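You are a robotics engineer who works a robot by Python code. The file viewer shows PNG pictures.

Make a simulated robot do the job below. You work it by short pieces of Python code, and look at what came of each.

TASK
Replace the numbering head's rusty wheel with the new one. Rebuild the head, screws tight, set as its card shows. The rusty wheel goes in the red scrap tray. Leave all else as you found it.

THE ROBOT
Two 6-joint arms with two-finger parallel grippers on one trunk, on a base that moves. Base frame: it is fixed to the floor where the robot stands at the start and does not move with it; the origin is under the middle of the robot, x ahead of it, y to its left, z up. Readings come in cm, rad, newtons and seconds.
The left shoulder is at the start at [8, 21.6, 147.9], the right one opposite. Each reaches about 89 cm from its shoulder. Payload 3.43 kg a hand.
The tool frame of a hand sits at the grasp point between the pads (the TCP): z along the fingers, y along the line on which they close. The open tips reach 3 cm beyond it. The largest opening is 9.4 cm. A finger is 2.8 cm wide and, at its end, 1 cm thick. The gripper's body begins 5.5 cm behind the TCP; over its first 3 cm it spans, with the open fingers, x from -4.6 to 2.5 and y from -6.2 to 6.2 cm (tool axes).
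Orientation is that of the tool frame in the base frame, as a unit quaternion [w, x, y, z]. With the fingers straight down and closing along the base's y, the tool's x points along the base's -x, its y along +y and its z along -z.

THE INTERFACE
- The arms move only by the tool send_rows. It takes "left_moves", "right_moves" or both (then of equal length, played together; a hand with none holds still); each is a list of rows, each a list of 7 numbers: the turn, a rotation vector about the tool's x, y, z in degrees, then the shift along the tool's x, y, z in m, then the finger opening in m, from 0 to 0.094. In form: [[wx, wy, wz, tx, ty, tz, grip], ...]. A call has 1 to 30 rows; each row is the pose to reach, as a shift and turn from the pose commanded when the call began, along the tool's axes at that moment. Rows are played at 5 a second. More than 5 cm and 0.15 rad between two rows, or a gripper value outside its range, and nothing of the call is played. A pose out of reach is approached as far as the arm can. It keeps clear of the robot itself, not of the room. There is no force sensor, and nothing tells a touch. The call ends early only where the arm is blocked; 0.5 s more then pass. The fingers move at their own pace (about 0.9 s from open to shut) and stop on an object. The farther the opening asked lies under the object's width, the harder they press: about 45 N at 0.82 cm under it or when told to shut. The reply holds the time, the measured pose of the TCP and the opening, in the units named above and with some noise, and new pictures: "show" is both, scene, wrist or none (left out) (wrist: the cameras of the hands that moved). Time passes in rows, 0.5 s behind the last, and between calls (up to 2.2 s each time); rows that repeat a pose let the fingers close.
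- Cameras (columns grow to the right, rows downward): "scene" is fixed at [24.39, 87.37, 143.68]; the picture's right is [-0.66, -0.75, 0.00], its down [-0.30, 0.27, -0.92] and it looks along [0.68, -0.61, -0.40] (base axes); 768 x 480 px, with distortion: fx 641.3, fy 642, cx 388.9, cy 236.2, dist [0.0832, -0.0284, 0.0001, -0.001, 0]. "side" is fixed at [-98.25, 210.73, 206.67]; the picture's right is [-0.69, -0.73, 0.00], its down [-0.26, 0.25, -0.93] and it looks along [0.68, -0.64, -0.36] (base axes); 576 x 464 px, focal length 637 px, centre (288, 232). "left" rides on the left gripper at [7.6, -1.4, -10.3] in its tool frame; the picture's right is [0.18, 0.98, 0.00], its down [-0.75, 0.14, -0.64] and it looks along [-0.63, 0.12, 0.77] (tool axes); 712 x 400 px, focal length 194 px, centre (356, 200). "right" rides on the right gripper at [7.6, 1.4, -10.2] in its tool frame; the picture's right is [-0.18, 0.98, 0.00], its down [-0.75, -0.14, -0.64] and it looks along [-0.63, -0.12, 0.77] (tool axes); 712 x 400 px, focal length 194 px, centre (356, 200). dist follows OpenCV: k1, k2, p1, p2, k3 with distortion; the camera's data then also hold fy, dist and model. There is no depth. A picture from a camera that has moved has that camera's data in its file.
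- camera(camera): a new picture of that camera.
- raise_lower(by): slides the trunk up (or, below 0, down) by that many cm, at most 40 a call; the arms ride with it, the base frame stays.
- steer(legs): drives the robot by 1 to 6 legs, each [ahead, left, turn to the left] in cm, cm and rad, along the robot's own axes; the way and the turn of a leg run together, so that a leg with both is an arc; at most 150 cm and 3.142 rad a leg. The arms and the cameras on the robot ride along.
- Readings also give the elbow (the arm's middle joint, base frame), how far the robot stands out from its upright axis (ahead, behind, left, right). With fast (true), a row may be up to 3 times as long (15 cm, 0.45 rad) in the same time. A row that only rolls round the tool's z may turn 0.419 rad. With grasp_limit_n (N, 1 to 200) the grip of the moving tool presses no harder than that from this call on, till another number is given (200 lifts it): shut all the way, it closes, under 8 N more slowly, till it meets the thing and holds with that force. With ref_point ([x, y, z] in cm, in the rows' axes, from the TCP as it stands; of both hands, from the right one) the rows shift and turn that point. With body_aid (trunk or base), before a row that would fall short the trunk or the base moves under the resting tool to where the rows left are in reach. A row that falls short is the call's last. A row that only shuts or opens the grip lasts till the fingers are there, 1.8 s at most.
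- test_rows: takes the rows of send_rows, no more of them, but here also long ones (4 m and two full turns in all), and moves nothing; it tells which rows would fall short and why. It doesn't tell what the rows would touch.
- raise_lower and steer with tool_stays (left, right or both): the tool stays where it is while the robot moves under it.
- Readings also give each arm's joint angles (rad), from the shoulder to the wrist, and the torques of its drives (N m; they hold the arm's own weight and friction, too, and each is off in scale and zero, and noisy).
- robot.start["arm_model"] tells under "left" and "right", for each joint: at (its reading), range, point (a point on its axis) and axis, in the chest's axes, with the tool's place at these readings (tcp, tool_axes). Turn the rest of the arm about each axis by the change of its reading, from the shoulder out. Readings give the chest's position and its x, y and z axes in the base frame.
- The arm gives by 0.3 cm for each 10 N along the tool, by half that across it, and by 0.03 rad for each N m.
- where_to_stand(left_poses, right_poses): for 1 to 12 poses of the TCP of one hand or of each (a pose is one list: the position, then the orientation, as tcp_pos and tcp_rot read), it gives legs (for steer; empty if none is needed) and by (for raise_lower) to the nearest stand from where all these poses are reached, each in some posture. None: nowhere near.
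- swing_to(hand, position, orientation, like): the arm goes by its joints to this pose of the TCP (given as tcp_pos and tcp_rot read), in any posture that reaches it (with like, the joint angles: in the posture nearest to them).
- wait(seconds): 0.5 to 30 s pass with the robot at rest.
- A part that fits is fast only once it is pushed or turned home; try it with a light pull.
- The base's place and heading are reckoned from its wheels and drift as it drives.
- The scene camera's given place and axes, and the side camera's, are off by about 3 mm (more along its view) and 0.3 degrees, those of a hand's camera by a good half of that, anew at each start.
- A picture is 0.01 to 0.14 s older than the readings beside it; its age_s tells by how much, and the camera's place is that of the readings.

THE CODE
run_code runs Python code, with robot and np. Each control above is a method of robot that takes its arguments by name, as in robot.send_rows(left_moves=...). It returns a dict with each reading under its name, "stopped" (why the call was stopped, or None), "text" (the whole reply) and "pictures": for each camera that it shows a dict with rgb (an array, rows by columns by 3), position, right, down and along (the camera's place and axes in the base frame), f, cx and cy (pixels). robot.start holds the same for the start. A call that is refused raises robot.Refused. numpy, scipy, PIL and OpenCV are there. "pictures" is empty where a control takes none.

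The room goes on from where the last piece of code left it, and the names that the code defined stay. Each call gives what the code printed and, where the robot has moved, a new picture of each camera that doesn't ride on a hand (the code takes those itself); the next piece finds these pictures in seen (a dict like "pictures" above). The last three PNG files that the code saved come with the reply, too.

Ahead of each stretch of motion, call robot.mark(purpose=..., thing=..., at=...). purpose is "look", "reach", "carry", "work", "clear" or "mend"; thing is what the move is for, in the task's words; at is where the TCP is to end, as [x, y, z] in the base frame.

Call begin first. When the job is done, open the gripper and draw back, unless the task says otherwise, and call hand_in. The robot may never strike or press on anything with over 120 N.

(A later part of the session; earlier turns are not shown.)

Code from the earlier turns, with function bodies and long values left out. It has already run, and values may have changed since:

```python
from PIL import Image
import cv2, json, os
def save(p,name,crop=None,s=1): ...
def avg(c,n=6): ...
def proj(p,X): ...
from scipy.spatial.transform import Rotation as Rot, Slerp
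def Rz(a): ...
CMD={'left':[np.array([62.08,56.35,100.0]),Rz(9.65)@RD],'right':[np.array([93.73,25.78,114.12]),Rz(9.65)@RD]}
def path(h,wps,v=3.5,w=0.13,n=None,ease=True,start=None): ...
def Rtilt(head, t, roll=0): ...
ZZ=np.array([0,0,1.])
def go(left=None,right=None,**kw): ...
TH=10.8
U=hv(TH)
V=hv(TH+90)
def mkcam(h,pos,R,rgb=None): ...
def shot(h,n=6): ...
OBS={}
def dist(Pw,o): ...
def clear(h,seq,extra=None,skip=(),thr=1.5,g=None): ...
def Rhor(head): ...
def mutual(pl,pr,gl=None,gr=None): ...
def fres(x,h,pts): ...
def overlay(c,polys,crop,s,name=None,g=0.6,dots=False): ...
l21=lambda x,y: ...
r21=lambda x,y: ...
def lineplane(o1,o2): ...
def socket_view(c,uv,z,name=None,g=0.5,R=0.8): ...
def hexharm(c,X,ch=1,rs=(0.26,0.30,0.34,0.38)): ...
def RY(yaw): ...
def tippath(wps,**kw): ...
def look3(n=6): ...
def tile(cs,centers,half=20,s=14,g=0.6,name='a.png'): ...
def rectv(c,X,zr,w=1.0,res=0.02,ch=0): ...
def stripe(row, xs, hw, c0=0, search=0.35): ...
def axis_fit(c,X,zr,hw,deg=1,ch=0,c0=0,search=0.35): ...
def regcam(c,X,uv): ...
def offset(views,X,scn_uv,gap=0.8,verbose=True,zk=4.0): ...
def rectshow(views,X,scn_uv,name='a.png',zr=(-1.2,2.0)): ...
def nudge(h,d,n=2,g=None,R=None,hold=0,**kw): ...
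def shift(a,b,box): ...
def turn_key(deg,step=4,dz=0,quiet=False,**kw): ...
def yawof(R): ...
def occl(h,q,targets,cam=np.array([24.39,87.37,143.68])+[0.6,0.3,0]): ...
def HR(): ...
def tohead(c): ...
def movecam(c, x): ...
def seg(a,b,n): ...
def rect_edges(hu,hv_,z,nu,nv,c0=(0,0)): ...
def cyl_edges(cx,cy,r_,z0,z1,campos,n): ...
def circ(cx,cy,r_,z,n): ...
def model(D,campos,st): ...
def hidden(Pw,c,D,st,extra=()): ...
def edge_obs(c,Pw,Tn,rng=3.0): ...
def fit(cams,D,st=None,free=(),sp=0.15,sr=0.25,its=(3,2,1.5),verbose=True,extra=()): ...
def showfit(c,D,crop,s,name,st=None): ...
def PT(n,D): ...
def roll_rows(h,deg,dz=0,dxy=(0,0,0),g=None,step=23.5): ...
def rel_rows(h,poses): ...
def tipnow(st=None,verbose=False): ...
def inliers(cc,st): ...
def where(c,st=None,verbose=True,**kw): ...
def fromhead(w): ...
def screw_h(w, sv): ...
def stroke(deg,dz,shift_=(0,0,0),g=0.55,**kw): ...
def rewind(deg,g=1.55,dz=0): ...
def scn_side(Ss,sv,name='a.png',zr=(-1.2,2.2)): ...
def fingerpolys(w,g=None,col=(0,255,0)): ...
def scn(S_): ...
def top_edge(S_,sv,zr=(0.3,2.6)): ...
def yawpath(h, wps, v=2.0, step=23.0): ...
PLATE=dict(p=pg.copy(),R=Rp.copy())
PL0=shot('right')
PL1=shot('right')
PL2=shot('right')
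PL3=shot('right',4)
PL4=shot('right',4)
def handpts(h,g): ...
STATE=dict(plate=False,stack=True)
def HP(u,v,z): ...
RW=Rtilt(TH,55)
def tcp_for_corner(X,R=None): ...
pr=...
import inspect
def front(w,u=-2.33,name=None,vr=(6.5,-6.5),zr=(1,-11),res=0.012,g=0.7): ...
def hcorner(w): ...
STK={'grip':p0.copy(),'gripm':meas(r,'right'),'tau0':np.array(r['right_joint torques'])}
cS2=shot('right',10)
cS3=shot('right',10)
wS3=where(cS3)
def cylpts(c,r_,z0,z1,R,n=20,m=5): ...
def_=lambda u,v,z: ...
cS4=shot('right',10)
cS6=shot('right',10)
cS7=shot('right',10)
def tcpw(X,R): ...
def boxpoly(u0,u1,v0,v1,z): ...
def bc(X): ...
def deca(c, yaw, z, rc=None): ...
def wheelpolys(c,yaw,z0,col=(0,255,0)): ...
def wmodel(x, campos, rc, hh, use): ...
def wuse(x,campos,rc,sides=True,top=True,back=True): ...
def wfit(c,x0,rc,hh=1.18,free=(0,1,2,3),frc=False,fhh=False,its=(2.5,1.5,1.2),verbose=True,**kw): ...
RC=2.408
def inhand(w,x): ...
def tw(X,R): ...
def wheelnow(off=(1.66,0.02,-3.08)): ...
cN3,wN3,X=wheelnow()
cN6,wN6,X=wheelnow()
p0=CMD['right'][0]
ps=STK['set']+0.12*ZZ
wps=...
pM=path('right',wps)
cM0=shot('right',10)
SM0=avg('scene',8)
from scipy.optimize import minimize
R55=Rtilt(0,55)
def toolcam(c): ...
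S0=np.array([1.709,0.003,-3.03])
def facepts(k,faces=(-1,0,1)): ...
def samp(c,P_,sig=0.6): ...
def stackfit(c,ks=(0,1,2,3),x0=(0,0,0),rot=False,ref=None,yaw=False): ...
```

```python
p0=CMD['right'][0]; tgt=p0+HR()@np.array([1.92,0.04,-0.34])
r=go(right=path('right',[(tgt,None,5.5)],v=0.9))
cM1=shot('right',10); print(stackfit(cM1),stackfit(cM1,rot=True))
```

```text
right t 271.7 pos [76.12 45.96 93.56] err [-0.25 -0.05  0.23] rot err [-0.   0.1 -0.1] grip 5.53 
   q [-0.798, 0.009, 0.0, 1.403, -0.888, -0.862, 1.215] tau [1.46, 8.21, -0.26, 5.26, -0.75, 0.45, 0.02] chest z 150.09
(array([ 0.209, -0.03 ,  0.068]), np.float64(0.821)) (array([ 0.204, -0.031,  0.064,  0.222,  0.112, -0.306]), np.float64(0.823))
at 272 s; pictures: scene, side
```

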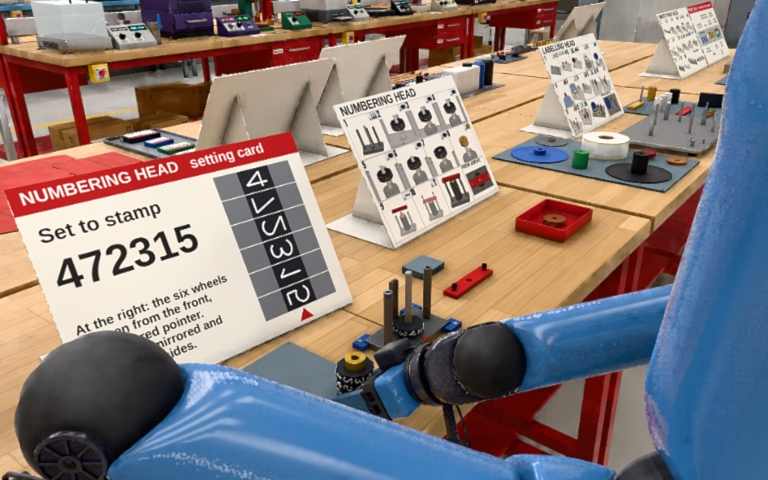

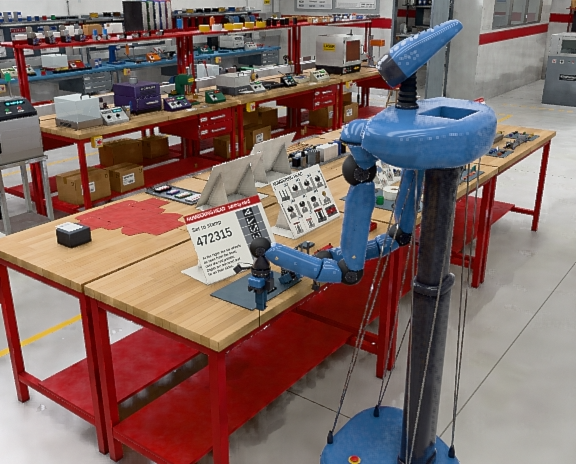

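```python
p0=CMD['right'][0]; tgt=p0+HR()@np.array([0.2,-0.02,0.08])
r=go(right=[(tgt,RW,5.5),(tgt,RW,5.3),(tgt,RW,5.1),(tgt,RW,4.9),(tgt,RW,4.6),(tgt,RW,4.2),(tgt,RW,3.9),(tgt,RW,3.9)])
cM2=shot('right',10); print(stackfit(cM2),stackfit(cM2,rot=True))
for k in range(4): print(k,stackfit(cM2,ks=(k,),yaw=True))
save(cM2,'a.png',crop=(290,120,430,240),s=8)
```

```text
right t 274.0 pos [76.48 45.96 93.64] err [-0.09 -0.06  0.23] rot err [-0.1  0.2  0.1] grip 4.92 
   q [-0.791, 0.01, 0.0, 1.407, -0.881, -0.86, 1.203] tau [0.4, 6.39, 0.15, 5.07, -0.67, 0.15, -0.02] chest z 150.2
(array([-0.15 , -0.006, -0.054]), np.float64(0.867)) (array([-0.158,  0.007, -0.053,  0.149, -0.057,  0.184]), np.float64(0.867))
0 (array([-0.203, -0.011, -0.037, -0.43 ]), np.float64(0.908))
1 (array([-0.196,  0.038, -0.05 ,  1.21 ]), np.float64(0.939))
2 (array([-0.214, -0.001, -0.064, -0.103]), np.float64(0.941))
3 (array([-0.214,  0.033, -0.069,  0.877]), np.float64(0.912))
at 274 s; pictures: scene, side, a.png
```

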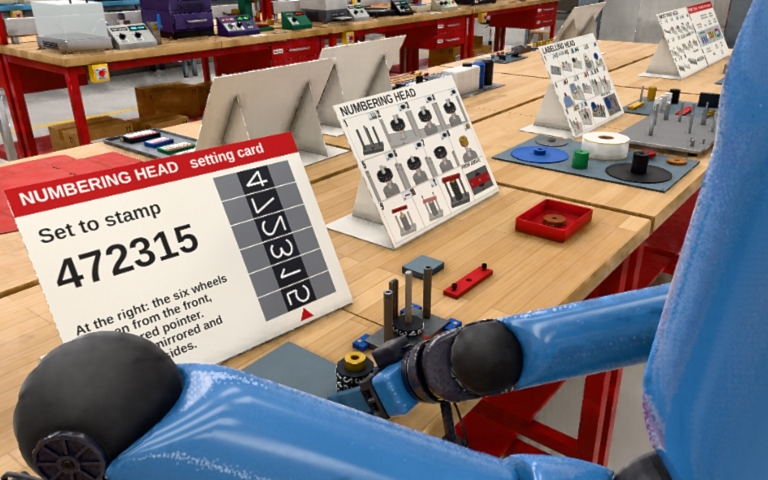

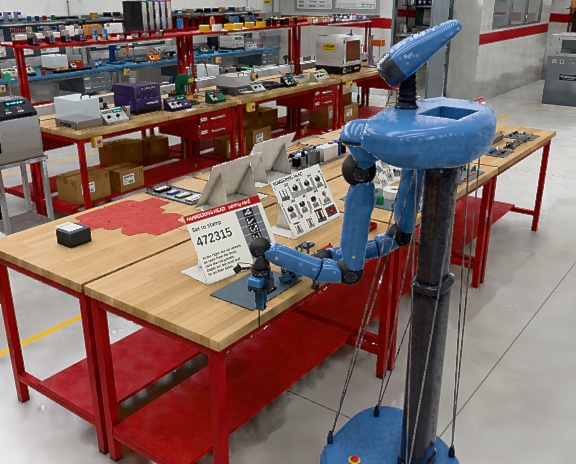

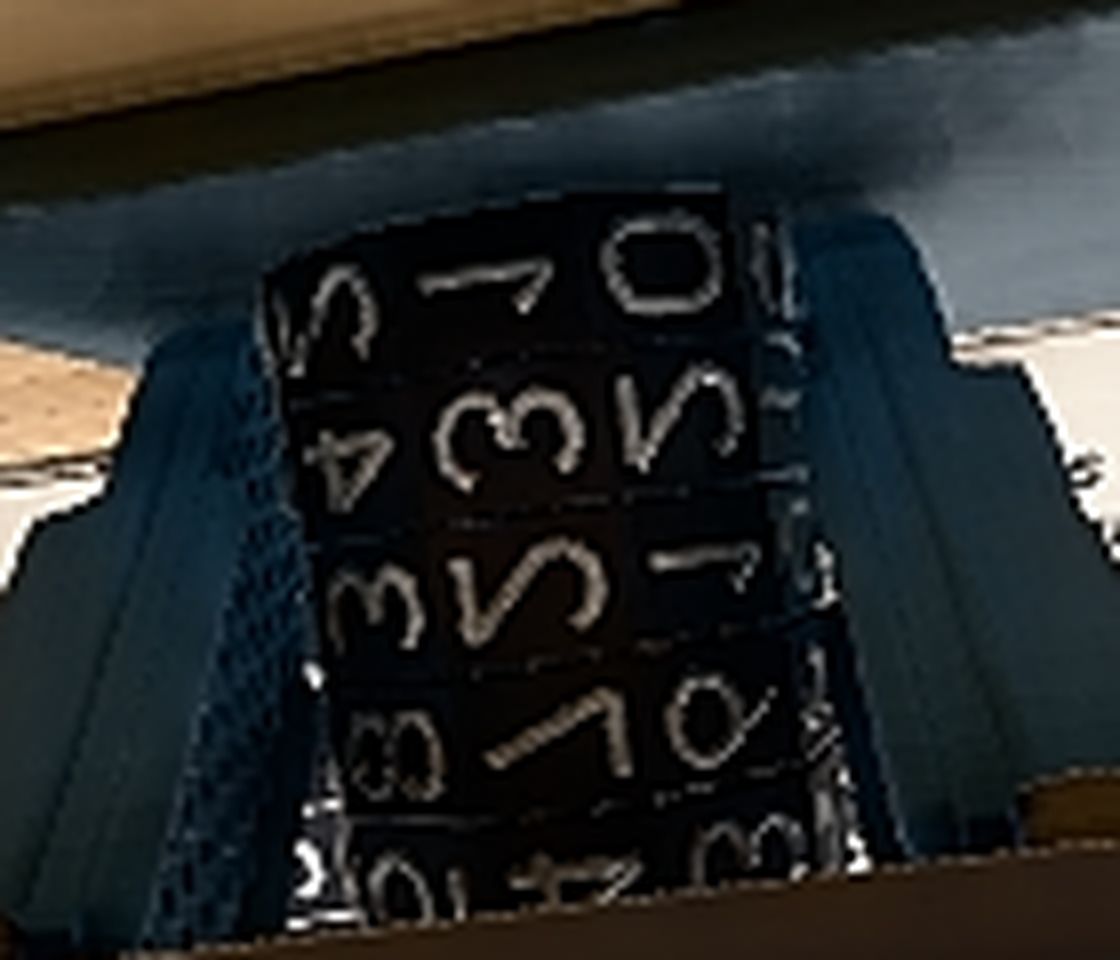

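```python
p0=CMD['right'][0]; OBS.pop('stackM')
hovS=np.array([84.20,29.62,104.33])+HR()@np.array([0.16,0.08,0.42])
g0=hovS-9.15*ZZ; def_=lambda u,v,z: g0+u*U+v*V+z*ZZ
wps=[(p0+1.2*ZZ,None,None,0.6),(def_(-4.5,17,2.0),None,None,1.6),(def_(-4.4,13,6.0),None,None,2.2),(def_(-3,5.5,9.5),None,None,2.4),(def_(-0.4,0.6,9.7),None,None,1.9),(hovS,None,None,0.5)]
pS=path('right',wps); print(len(pS)); STK['load']=cylpts(1.55*U,2.45,-3.08,3.0,RW); clear('right',pS[2:],extra=STK['load'],g=4.9)
robot.mark(purpose="carry",thing="upper five wheels",at=[float(x) for x in hovS-9.1*ZZ])
r=go(right=pS)
def stacknow():
    c=shot('right',12); w=where(c,verbose=False); x,sc=stackfit(c,x0=(-0.15,0,-0.05),rot=True)
    X=w['tcp']+w['R']@(R55.T@(S0+x[:3])); ax=w['R']@R55.T@Rot.from_rotvec(np.radians(x[3:])).as_matrix()@ZZ
    print('n %.0f'%w['n'],'in hand',x,sc,'\nbottom centre',X.round(3),'lean u,v deg',np.degrees(ax[:2]).round(2),'hand tilt %.2f'%np.degrees(np.arccos(-w['R'][2,2]))); return c,w,X
cM3,wM3,X=stacknow(); SM3=avg('scene',10)
front(wM3,u=0,vr=(5.8,-5.8),zr=(7,-2.2),res=0.009,name='a.png'); save(SM3,'b.png',crop=(360,205,460,310),s=10)
ax=wS3['R']@R55.T@ZZ; print('ref lean',np.degrees(ax[:2]).round(2))
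```

```text
17
clearance right {('fing', 'shaft'): (1.31, 10), ('fing', 'mat'): (1.25, 0), ('load', 'shaft'): (0.87, 14), ('load', 'mat'): (1.04, 0)}
right t 278.5 pos [ 84.45  29.76 104.81] err [0.11 0.03 0.06] rot err [-0.   0.2  0.2] grip 4.92 
   q [-0.25, -0.155, 0.0, 1.936, -0.278, -0.859, 0.333] tau [1.09, 9.47, 0.01, 10.82, -0.73, 2.64, 0.04] chest z 150.17
n 121 in hand [-0.202  0.01  -0.063 -0.025  0.052  0.381] 0.945 
bottom centre [-0.016  0.114  1.137] lean u,v deg [0.57 0.18] hand tilt 54.48
ref lean [0.67 0.02]
at 279 s; pictures: scene, side, a.png, b.png
```

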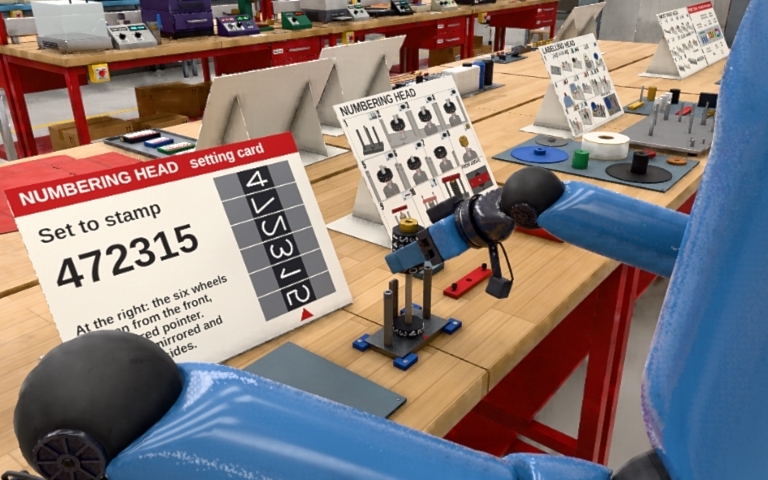

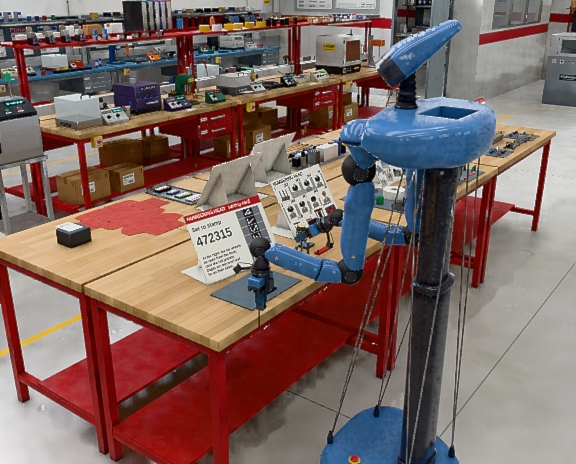

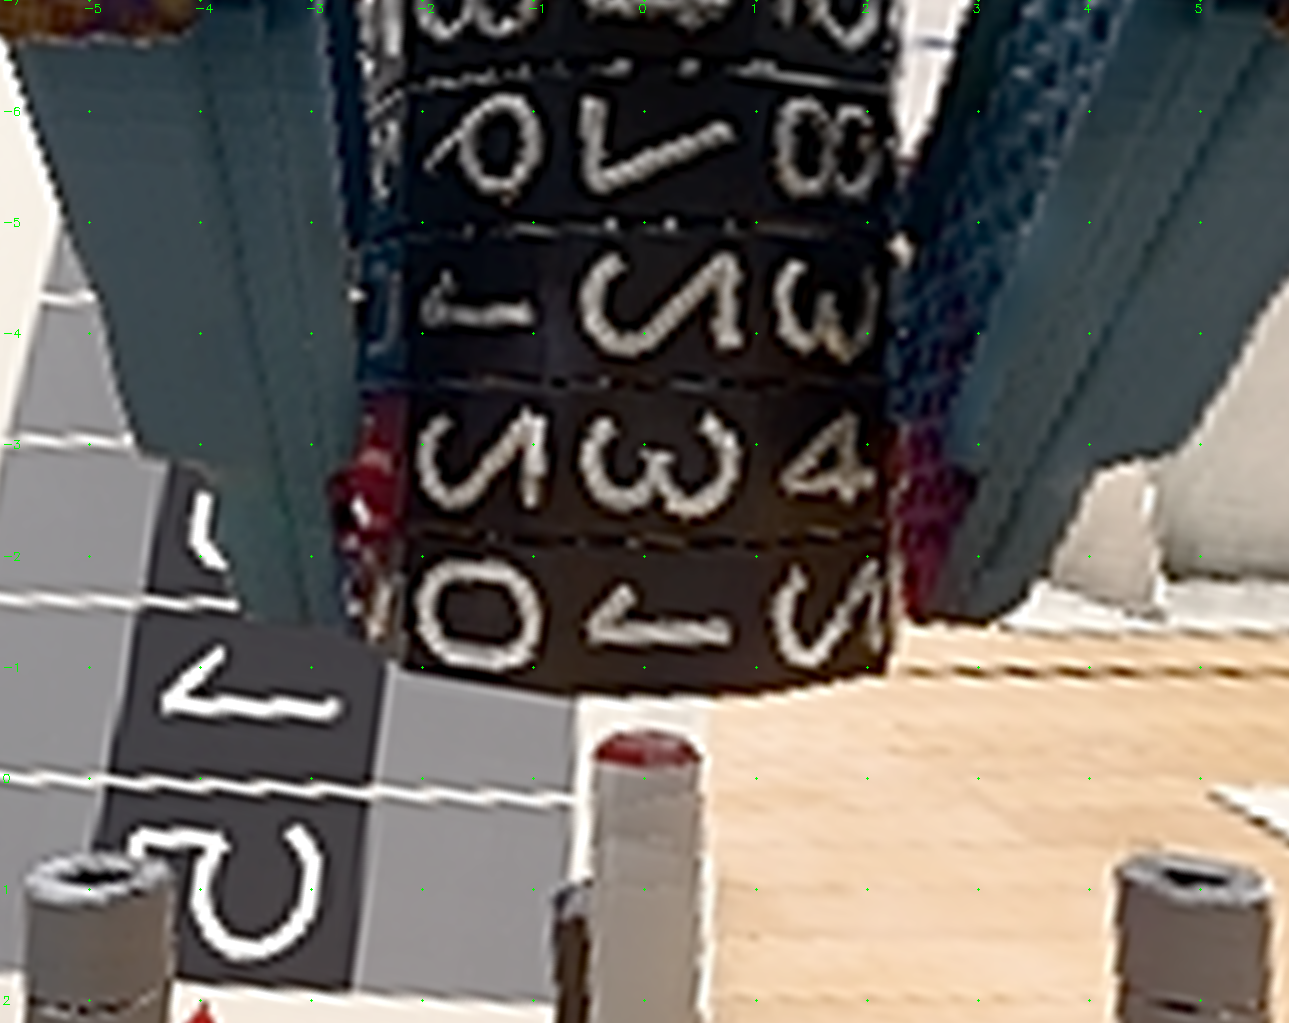

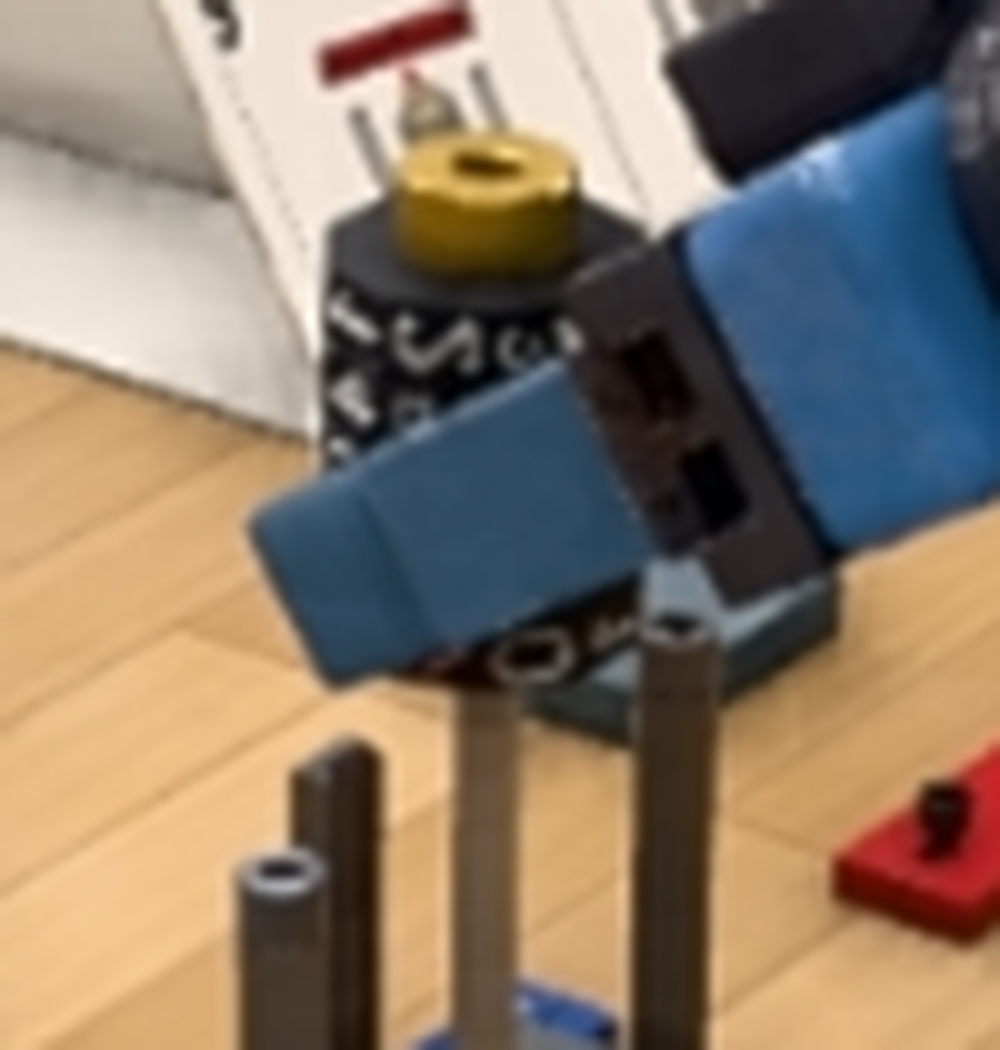

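```python
RW2=Rtilt(TH,55.5); SB=R55.T@(S0+[-0.2,0,-0.06])
p0=CMD['right'][0]; tgt=p0+RW@SB-RW2@SB+HR()@np.array([0.02,-0.11,-0.55])
r=nudge('right',tgt-p0,n=3,R=RW2)
cM4,wM4,X=stacknow()
```

```text
right t 279.4 pos [ 84.36  29.75 104.13] err [ 0.    0.13 -0.06] rot err [0.1 0.3 0.1] grip 4.92 
   q [-0.246, -0.159, 0.0, 1.911, -0.281, -0.822, 0.342] tau [0.57, 10.41, -0.53, 11.25, -0.58, 2.75, 0.0] chest z 150.17
n 117 in hand [-0.19   0.014 -0.065  0.048  0.081  0.422] 0.945 
bottom centre [0.037 0.032 0.394] lean u,v deg [ 0.15 -0.1 ] hand tilt 54.93
at 279 s; pictures: scene, side
```

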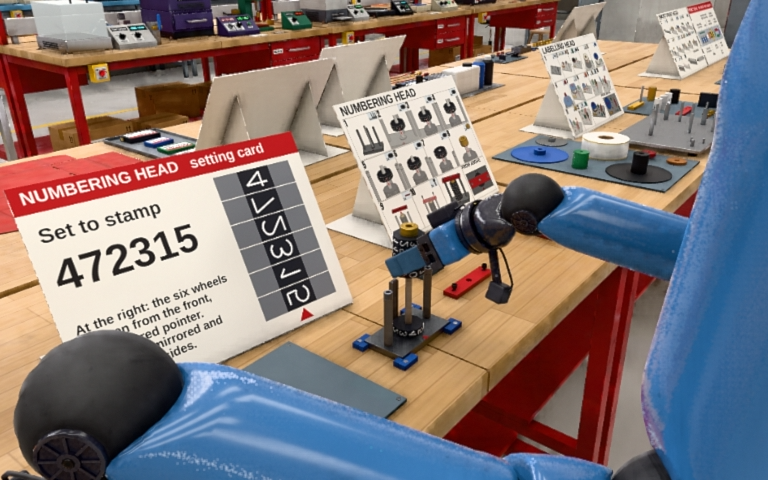

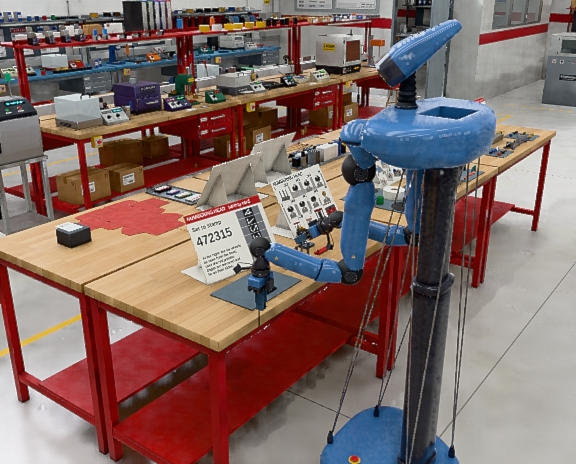

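```python
p0=CMD['right'][0]; d=HR()@np.array([-0.02,-0.02,0])
r=go(right=[(p0+d-z*ZZ,RW2,3.9) for z in (0.1,0.22,0.36,0.52,0.7)])
cM5,wM5,X=stacknow()
```

```text
right t 280.7 pos [ 84.29  29.66 103.47] err [-0.05  0.06 -0.02] rot err [0.2 0.3 0.2] grip 4.92 
   q [-0.243, -0.162, 0.0, 1.894, -0.281, -0.801, 0.344] tau [0.86, 9.98, -0.69, 10.54, -0.82, 2.75, -0.09] chest z 150.17
n 118 in hand [-0.202  0.009 -0.058  0.004 -0.106  0.286] 0.944 
bottom centre [-0.038 -0.053 -0.285] lean u,v deg [-0.09 -0.15] hand tilt 54.99
at 281 s; pictures: scene, side
```

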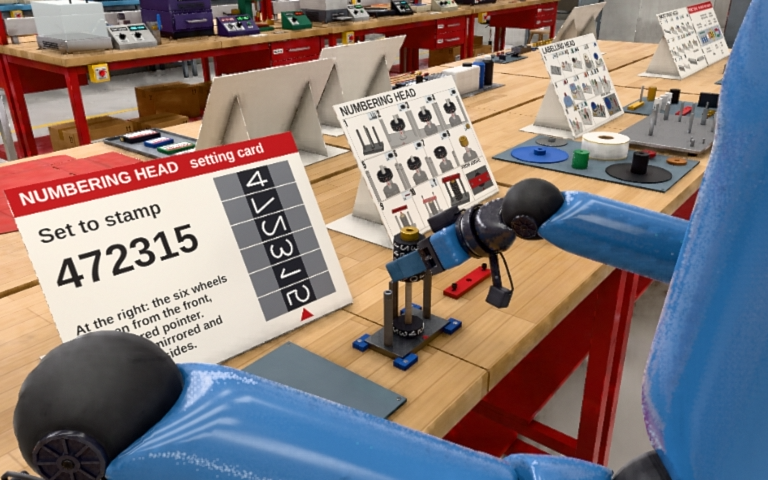

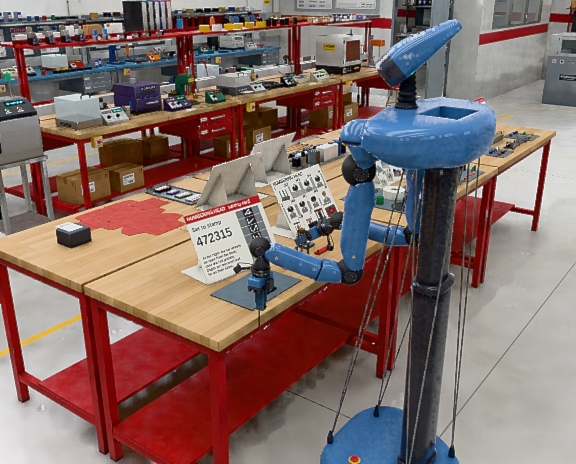

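```python
p0=CMD['right'][0]
r=go(right=path('right',[(p0-3.6*ZZ+0.02*V,None,None)],v=0.4))
cM6,wM6,X=stacknow(); SM6=avg('scene',8)
front(wM6,u=-2.33,vr=(5.8,-5.8),zr=(3,-5),res=0.009,name='a.png'); save(SM6,'b.png',crop=(360,215,460,320),s=10)
```

```text
right t 283.1 pos [ 84.2   29.71 100.  ] err [-0.14  0.09  0.11] rot err [0.2 0.3 0.2] grip 4.92 
   q [-0.244, -0.162, 0.0, 1.784, -0.321, -0.696, 0.396] tau [0.09, 9.04, -0.34, 10.21, -0.61, 2.32, -0.09] chest z 150.17
n 102 in hand [-0.198  0.011 -0.068  0.004  0.131  0.389] 0.937 
bottom centre [-0.039 -0.014 -3.864] lean u,v deg [-0.03 -0.15] hand tilt 55.16
at 283 s; pictures: scene, side, a.png, b.png
```

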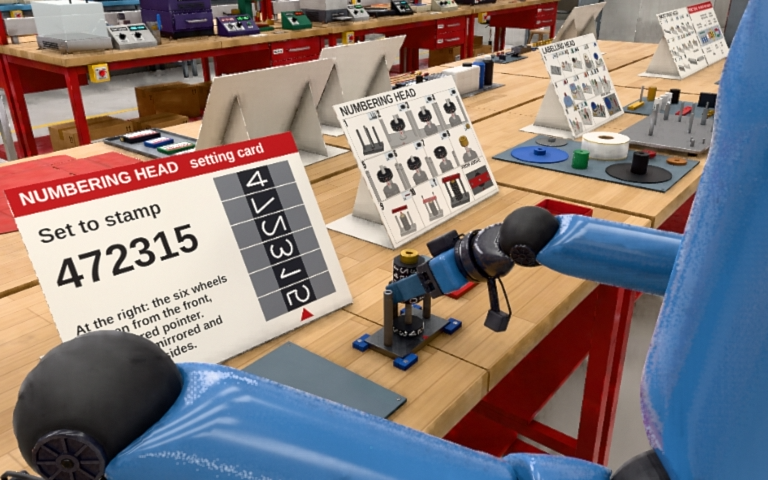

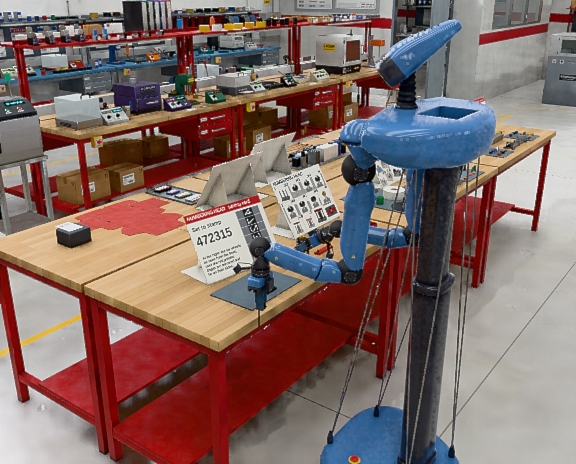

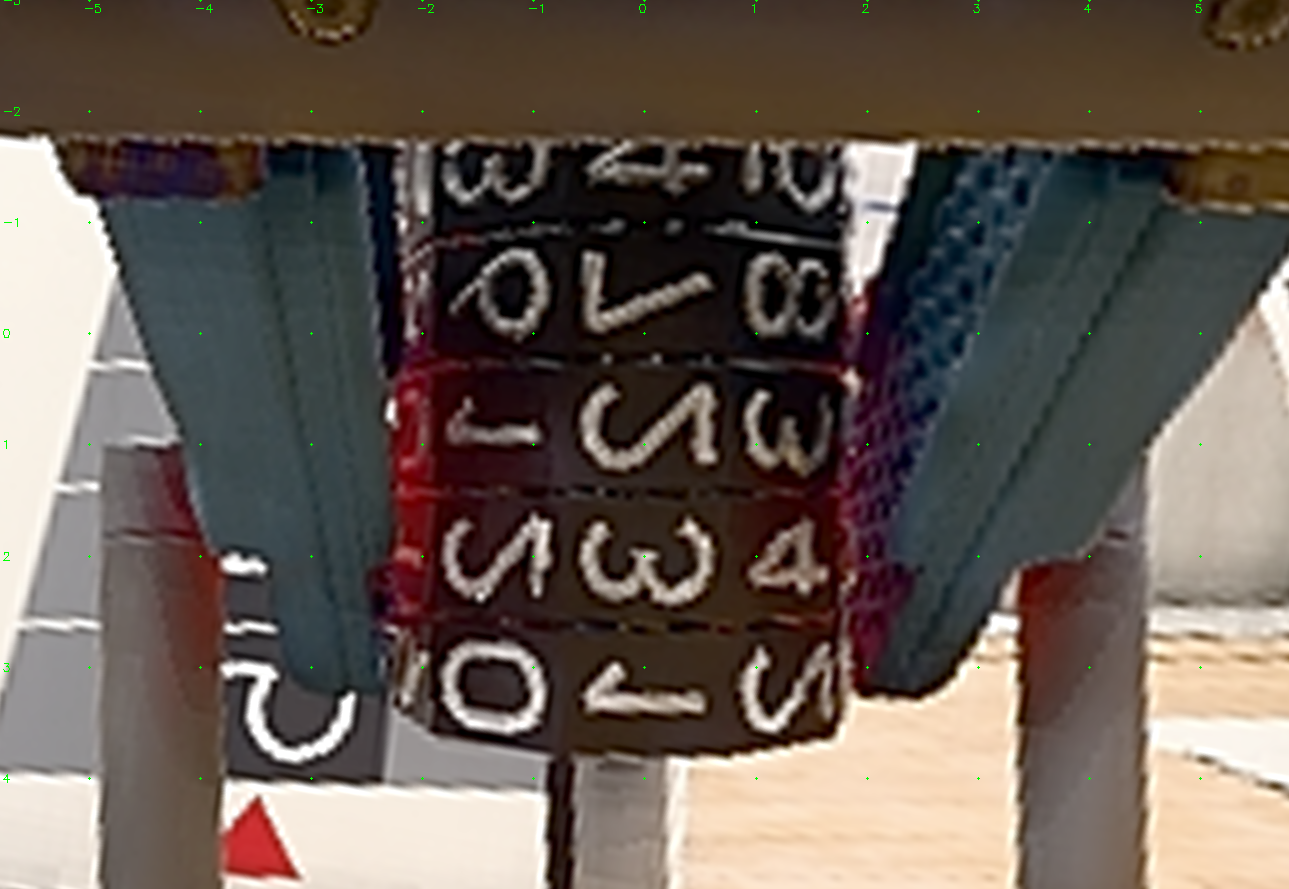

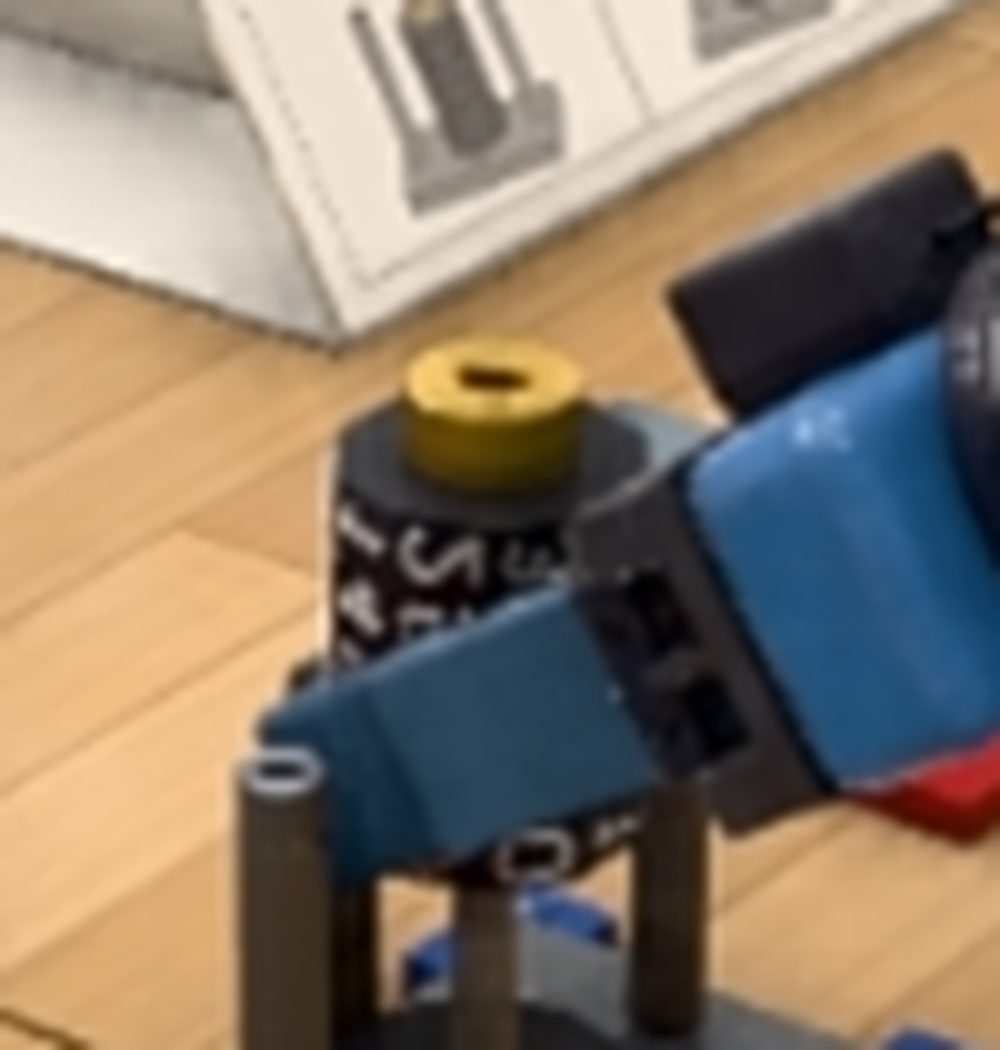

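```python
p0=CMD['right'][0]
r=go(right=path('right',[(p0-2.45*ZZ+0.02*U,None,None)],v=0.4))
cM7,wM7,X=stacknow(); SM7=avg('scene',8)
front(wM7,u=-2.33,vr=(5.8,-5.8),zr=(0.5,-10),res=0.01,name='a.png'); save(SM7,'b.png',crop=(360,225,460,330),s=10)
```

```text
right t 285.0 pos [84.18 29.66 97.49] err [-0.18  0.04  0.05] rot err [0.1 0.3 0.1] grip 4.92 
   q [-0.244, -0.155, 0.0, 1.698, -0.353, -0.623, 0.436] tau [0.5, 7.12, -0.89, 10.44, -0.9, 2.15, 0.02] chest z 150.17
n 73 in hand [-0.184  0.009 -0.066  0.016  0.072  0.343] 0.935 
bottom centre [-0.024 -0.013 -6.343] lean u,v deg [ 0.01 -0.05] hand tilt 55.07
at 285 s; pictures: scene, side, a.png, b.png
```

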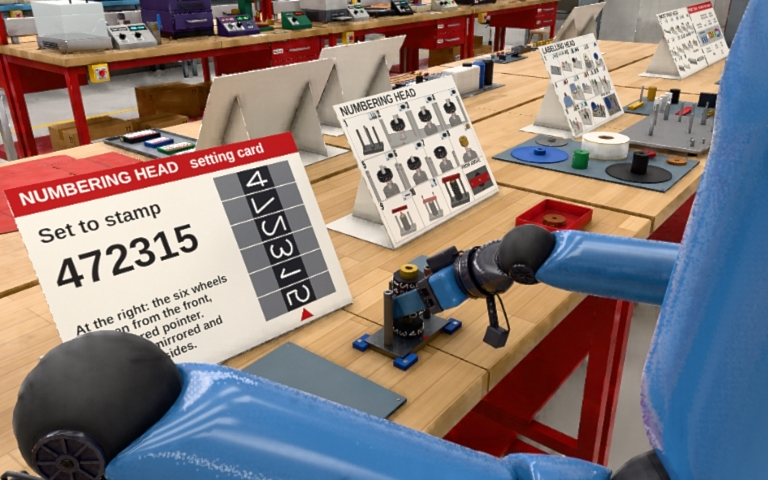

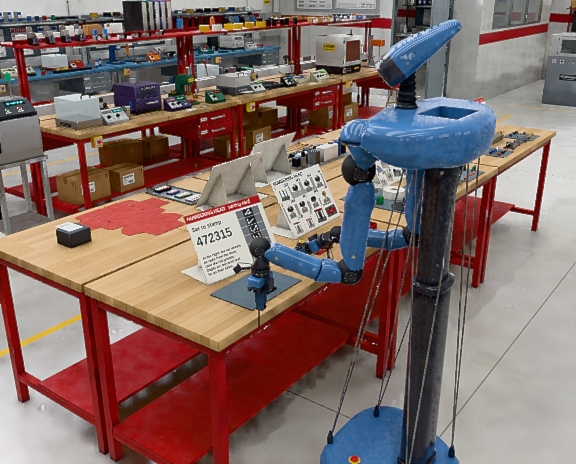

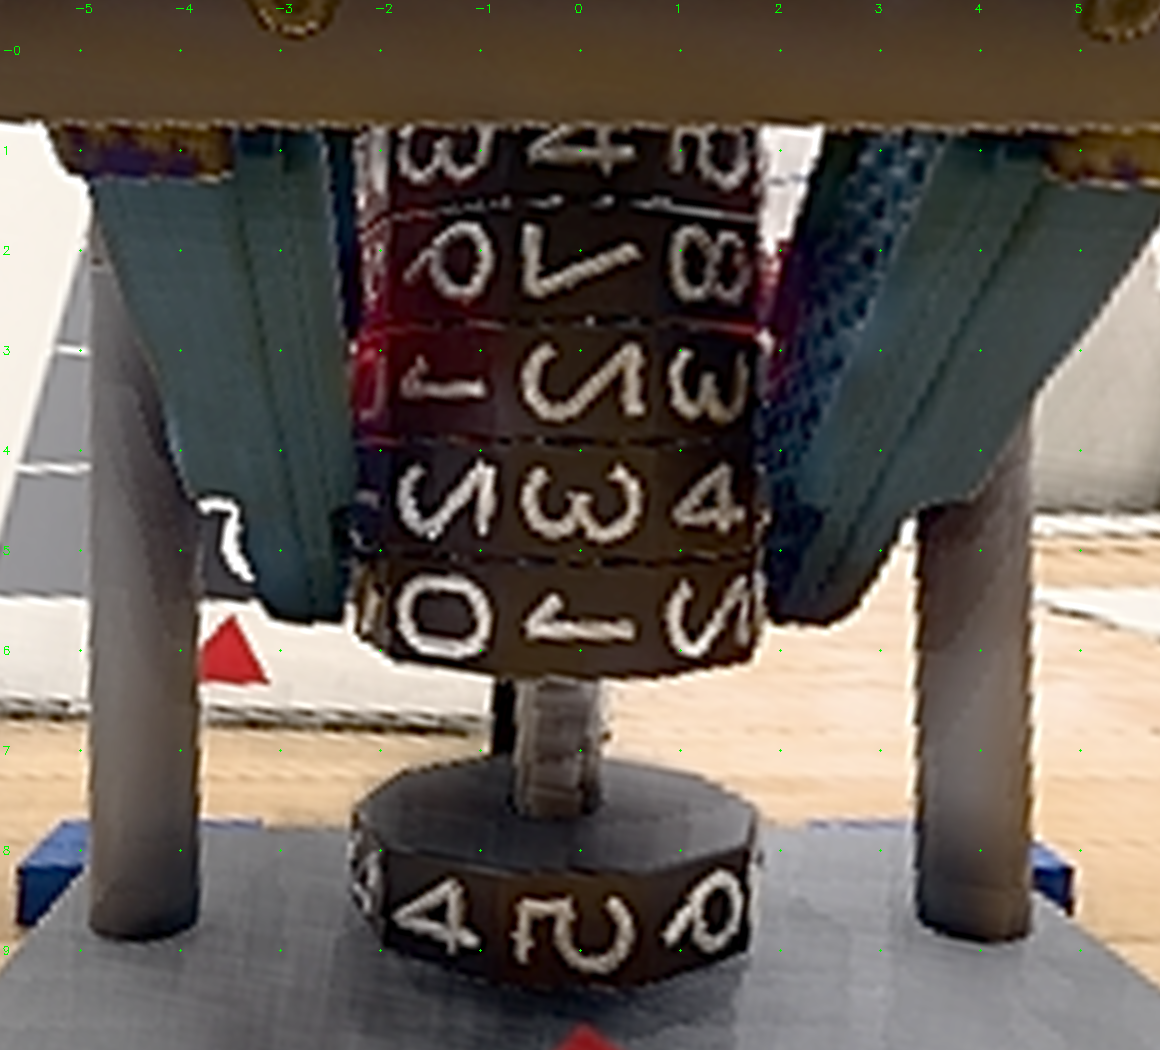

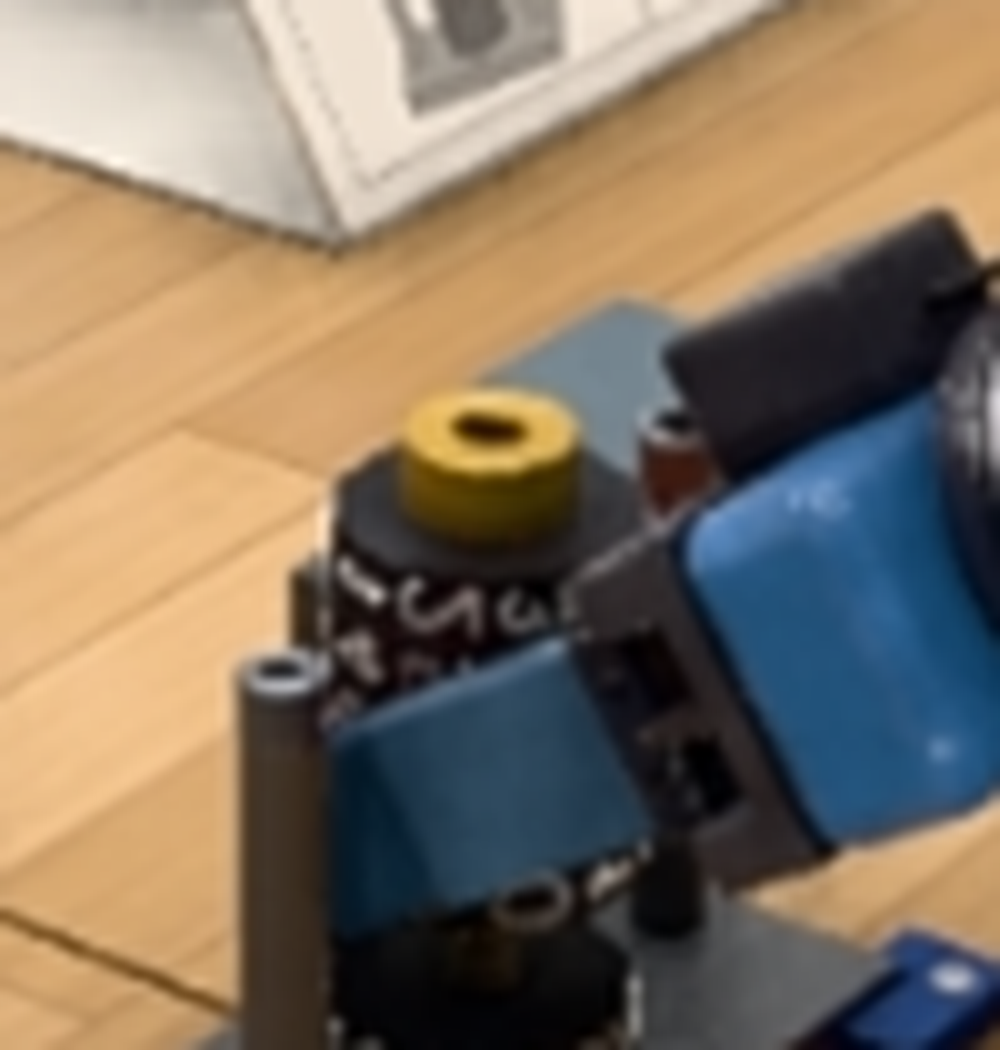

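```python
p0=CMD['right'][0]
r=go(right=path('right',[(p0-1.95*ZZ,None,None)],v=0.55))
STATE['stack']=True
cM8,wM8,X=stacknow()
assert X[2]<-8.12
p0=CMD['right'][0]
robot.mark(purpose="clear",thing="upper five wheels",at=[float(x) for x in p0-5*U])
seq=[(p0,RW2,g) for g in (4.6,5.1,5.45,5.45)]+path('right',[(p0-1.0*U+0.2*ZZ,None,5.45,0.8),(p0-5.2*U+1.2*ZZ,None,5.5,2.0)],start=(p0,RW2,5.45))
r=go(right=seq)
cM9=shot('right',12); wM9=where(cM9); SM9=avg('scene',10)
front(wM9,u=-2.3,vr=(5.8,-5.8),zr=(0.8,-10.5),res=0.01,name='a.png'); save(SM9,'b.png',crop=(350,255,470,375),s=9)
```

```text
right t 286.5 pos [84.29 29.66 95.5 ] err [-0.07  0.04  0.01] rot err [0.2 0.2 0.2] grip 4.92 
   q [-0.244, -0.145, 0.0, 1.63, -0.386, -0.567, 0.476] tau [0.26, 7.65, -0.68, 7.62, -0.55, 1.9, 0.06] chest z 150.17
n 50 in hand [-0.171  0.004 -0.063 -0.073  0.083  0.296] 0.927 
bottom centre [ 0.014 -0.017 -8.242] lean u,v deg [ 0.   -0.02] hand tilt 55.08
right t 289.6 pos [79.06 28.59 96.92] err [-0.19 -0.05  0.23] rot err [0.1 0.2 0.1] grip 5.49 
   q [-0.295, -0.288, 0.0, 1.792, -0.44, -0.607, 0.545] tau [0.34, 3.64, -0.6, 6.34, -0.48, 1.17, 0.06] chest z 150.18
inliers 57 of 73 corr [-0.15 -0.07  0.03] tcp [-6.891 -0.074 -3.81 ]
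at 290 s; pictures: scene, side, a.png, b.png
```

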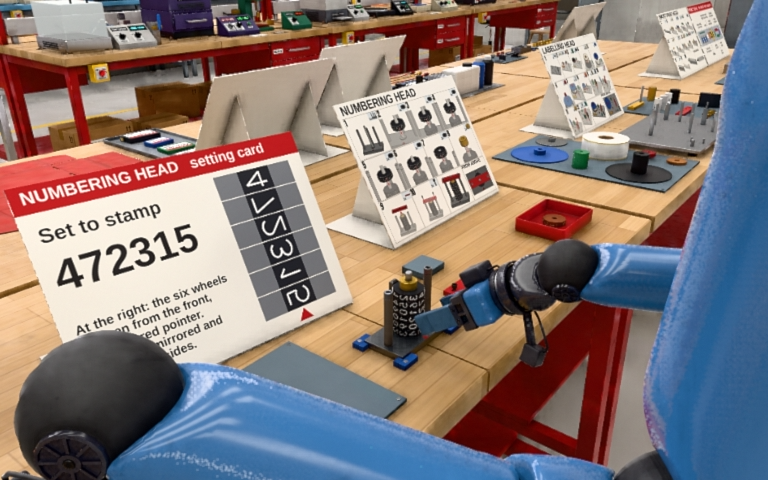

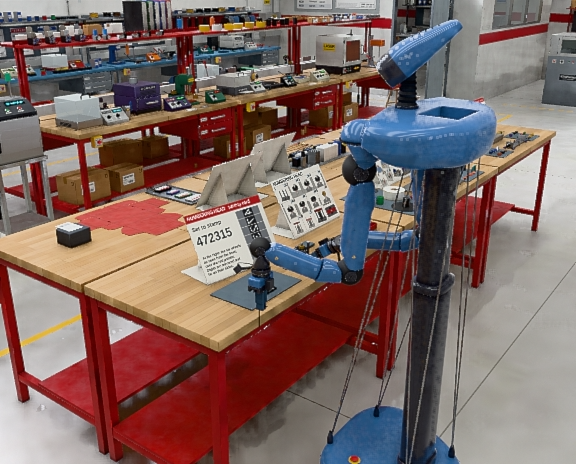

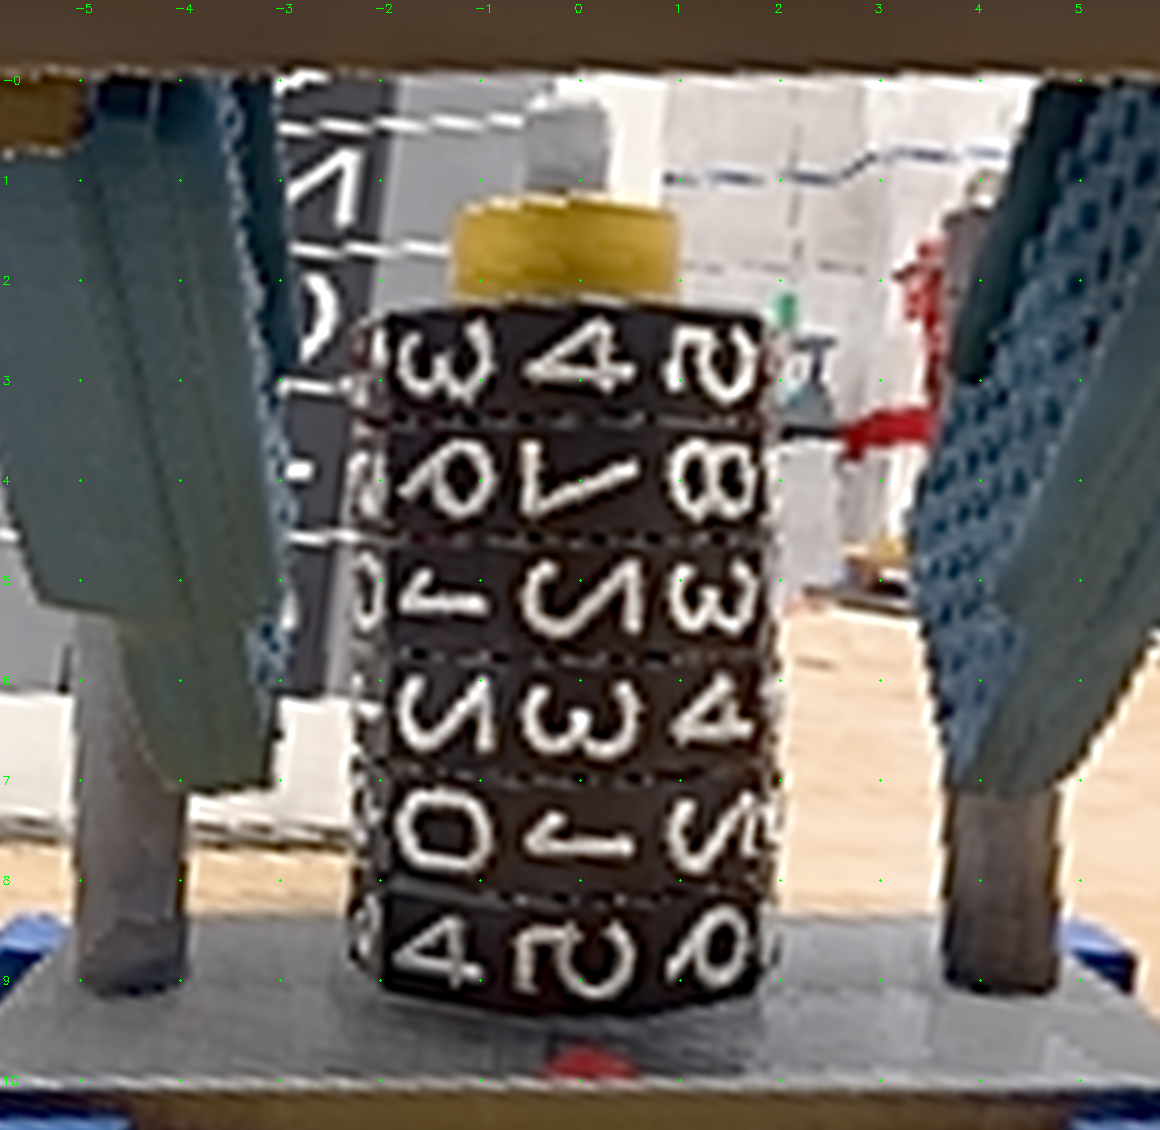

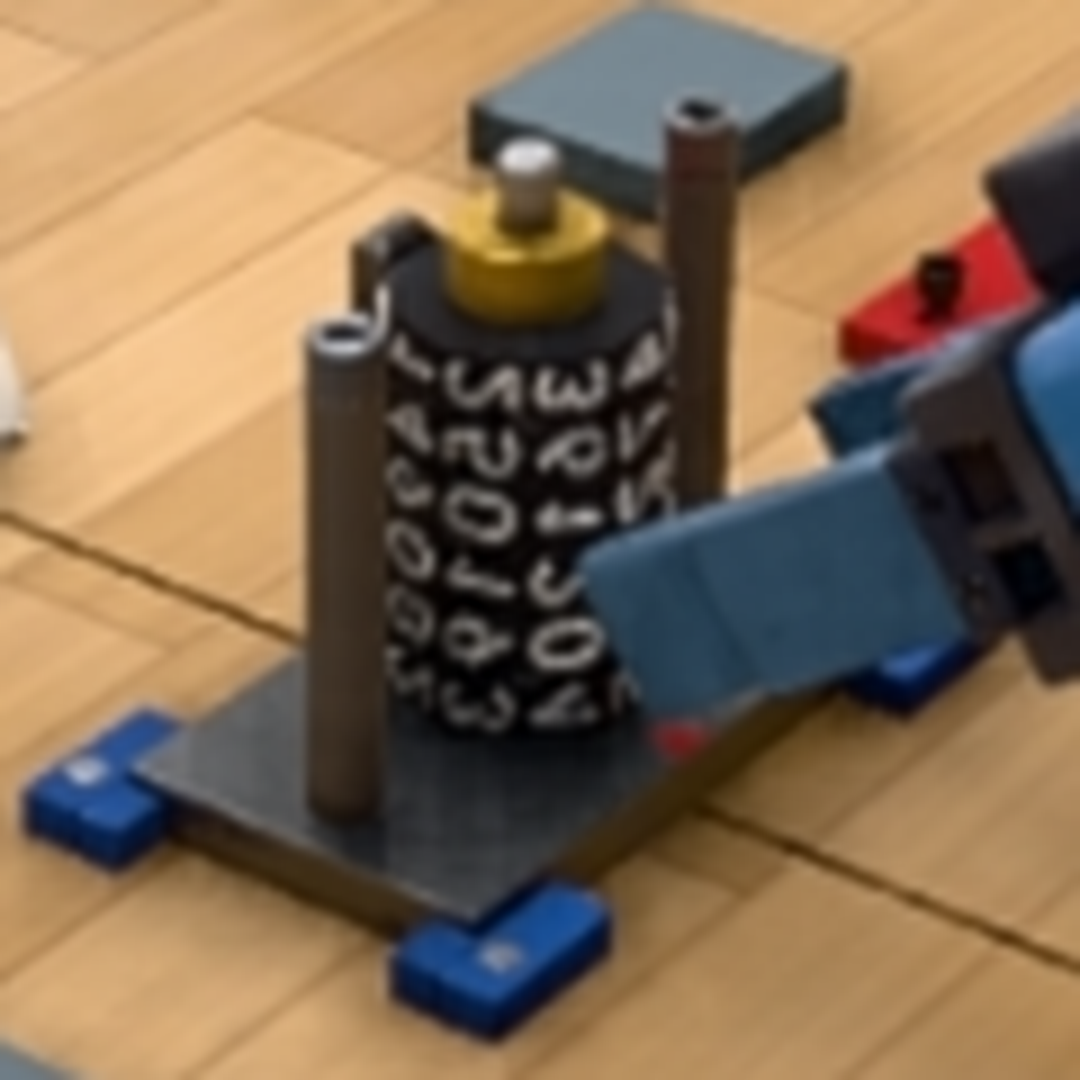

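```python
OBS['stack']=('cyl',(0,0),2.45,91,98.5); OBS['spacer']=('cyl',(0,0),1.3,98,99.8)
for k,v in PLATE.items(): print(k, np.round(v,3) if not isinstance(v,(tuple,list)) else [np.round(x,3) for x in v])
for i,c in enumerate((PL0,PL1,PL2,PL3,PL4)): print(i,c['tcp'].round(2),c['grip'])
Image.fromarray(np.vstack([np.hstack([np.array(Image.fromarray(c['rgb']).crop((290,60,430,250)).resize((420,570),Image.LANCZOS)) for c in (PL0,PL1,PL2)]),np.hstack([np.array(Image.fromarray(c['rgb']).crop((290,60,430,250)).resize((420,570),Image.LANCZOS)) for c in (PL3,PL4,PL4)])])).save('a.png')
for p,R,g in pr: print(bc(p),np.degrees(np.arccos(-R[2,2])).round(0),round(g,1))
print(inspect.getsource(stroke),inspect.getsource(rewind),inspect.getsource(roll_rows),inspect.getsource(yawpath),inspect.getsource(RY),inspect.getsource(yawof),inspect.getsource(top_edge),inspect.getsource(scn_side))
```

```text
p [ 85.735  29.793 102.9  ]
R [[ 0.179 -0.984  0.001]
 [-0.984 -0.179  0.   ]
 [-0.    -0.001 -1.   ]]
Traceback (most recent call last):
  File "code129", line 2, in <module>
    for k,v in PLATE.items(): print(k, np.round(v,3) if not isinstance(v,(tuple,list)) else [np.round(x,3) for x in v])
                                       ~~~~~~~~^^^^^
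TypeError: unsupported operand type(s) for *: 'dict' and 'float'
at 290 s; pictures: none, as the robot has not moved
```

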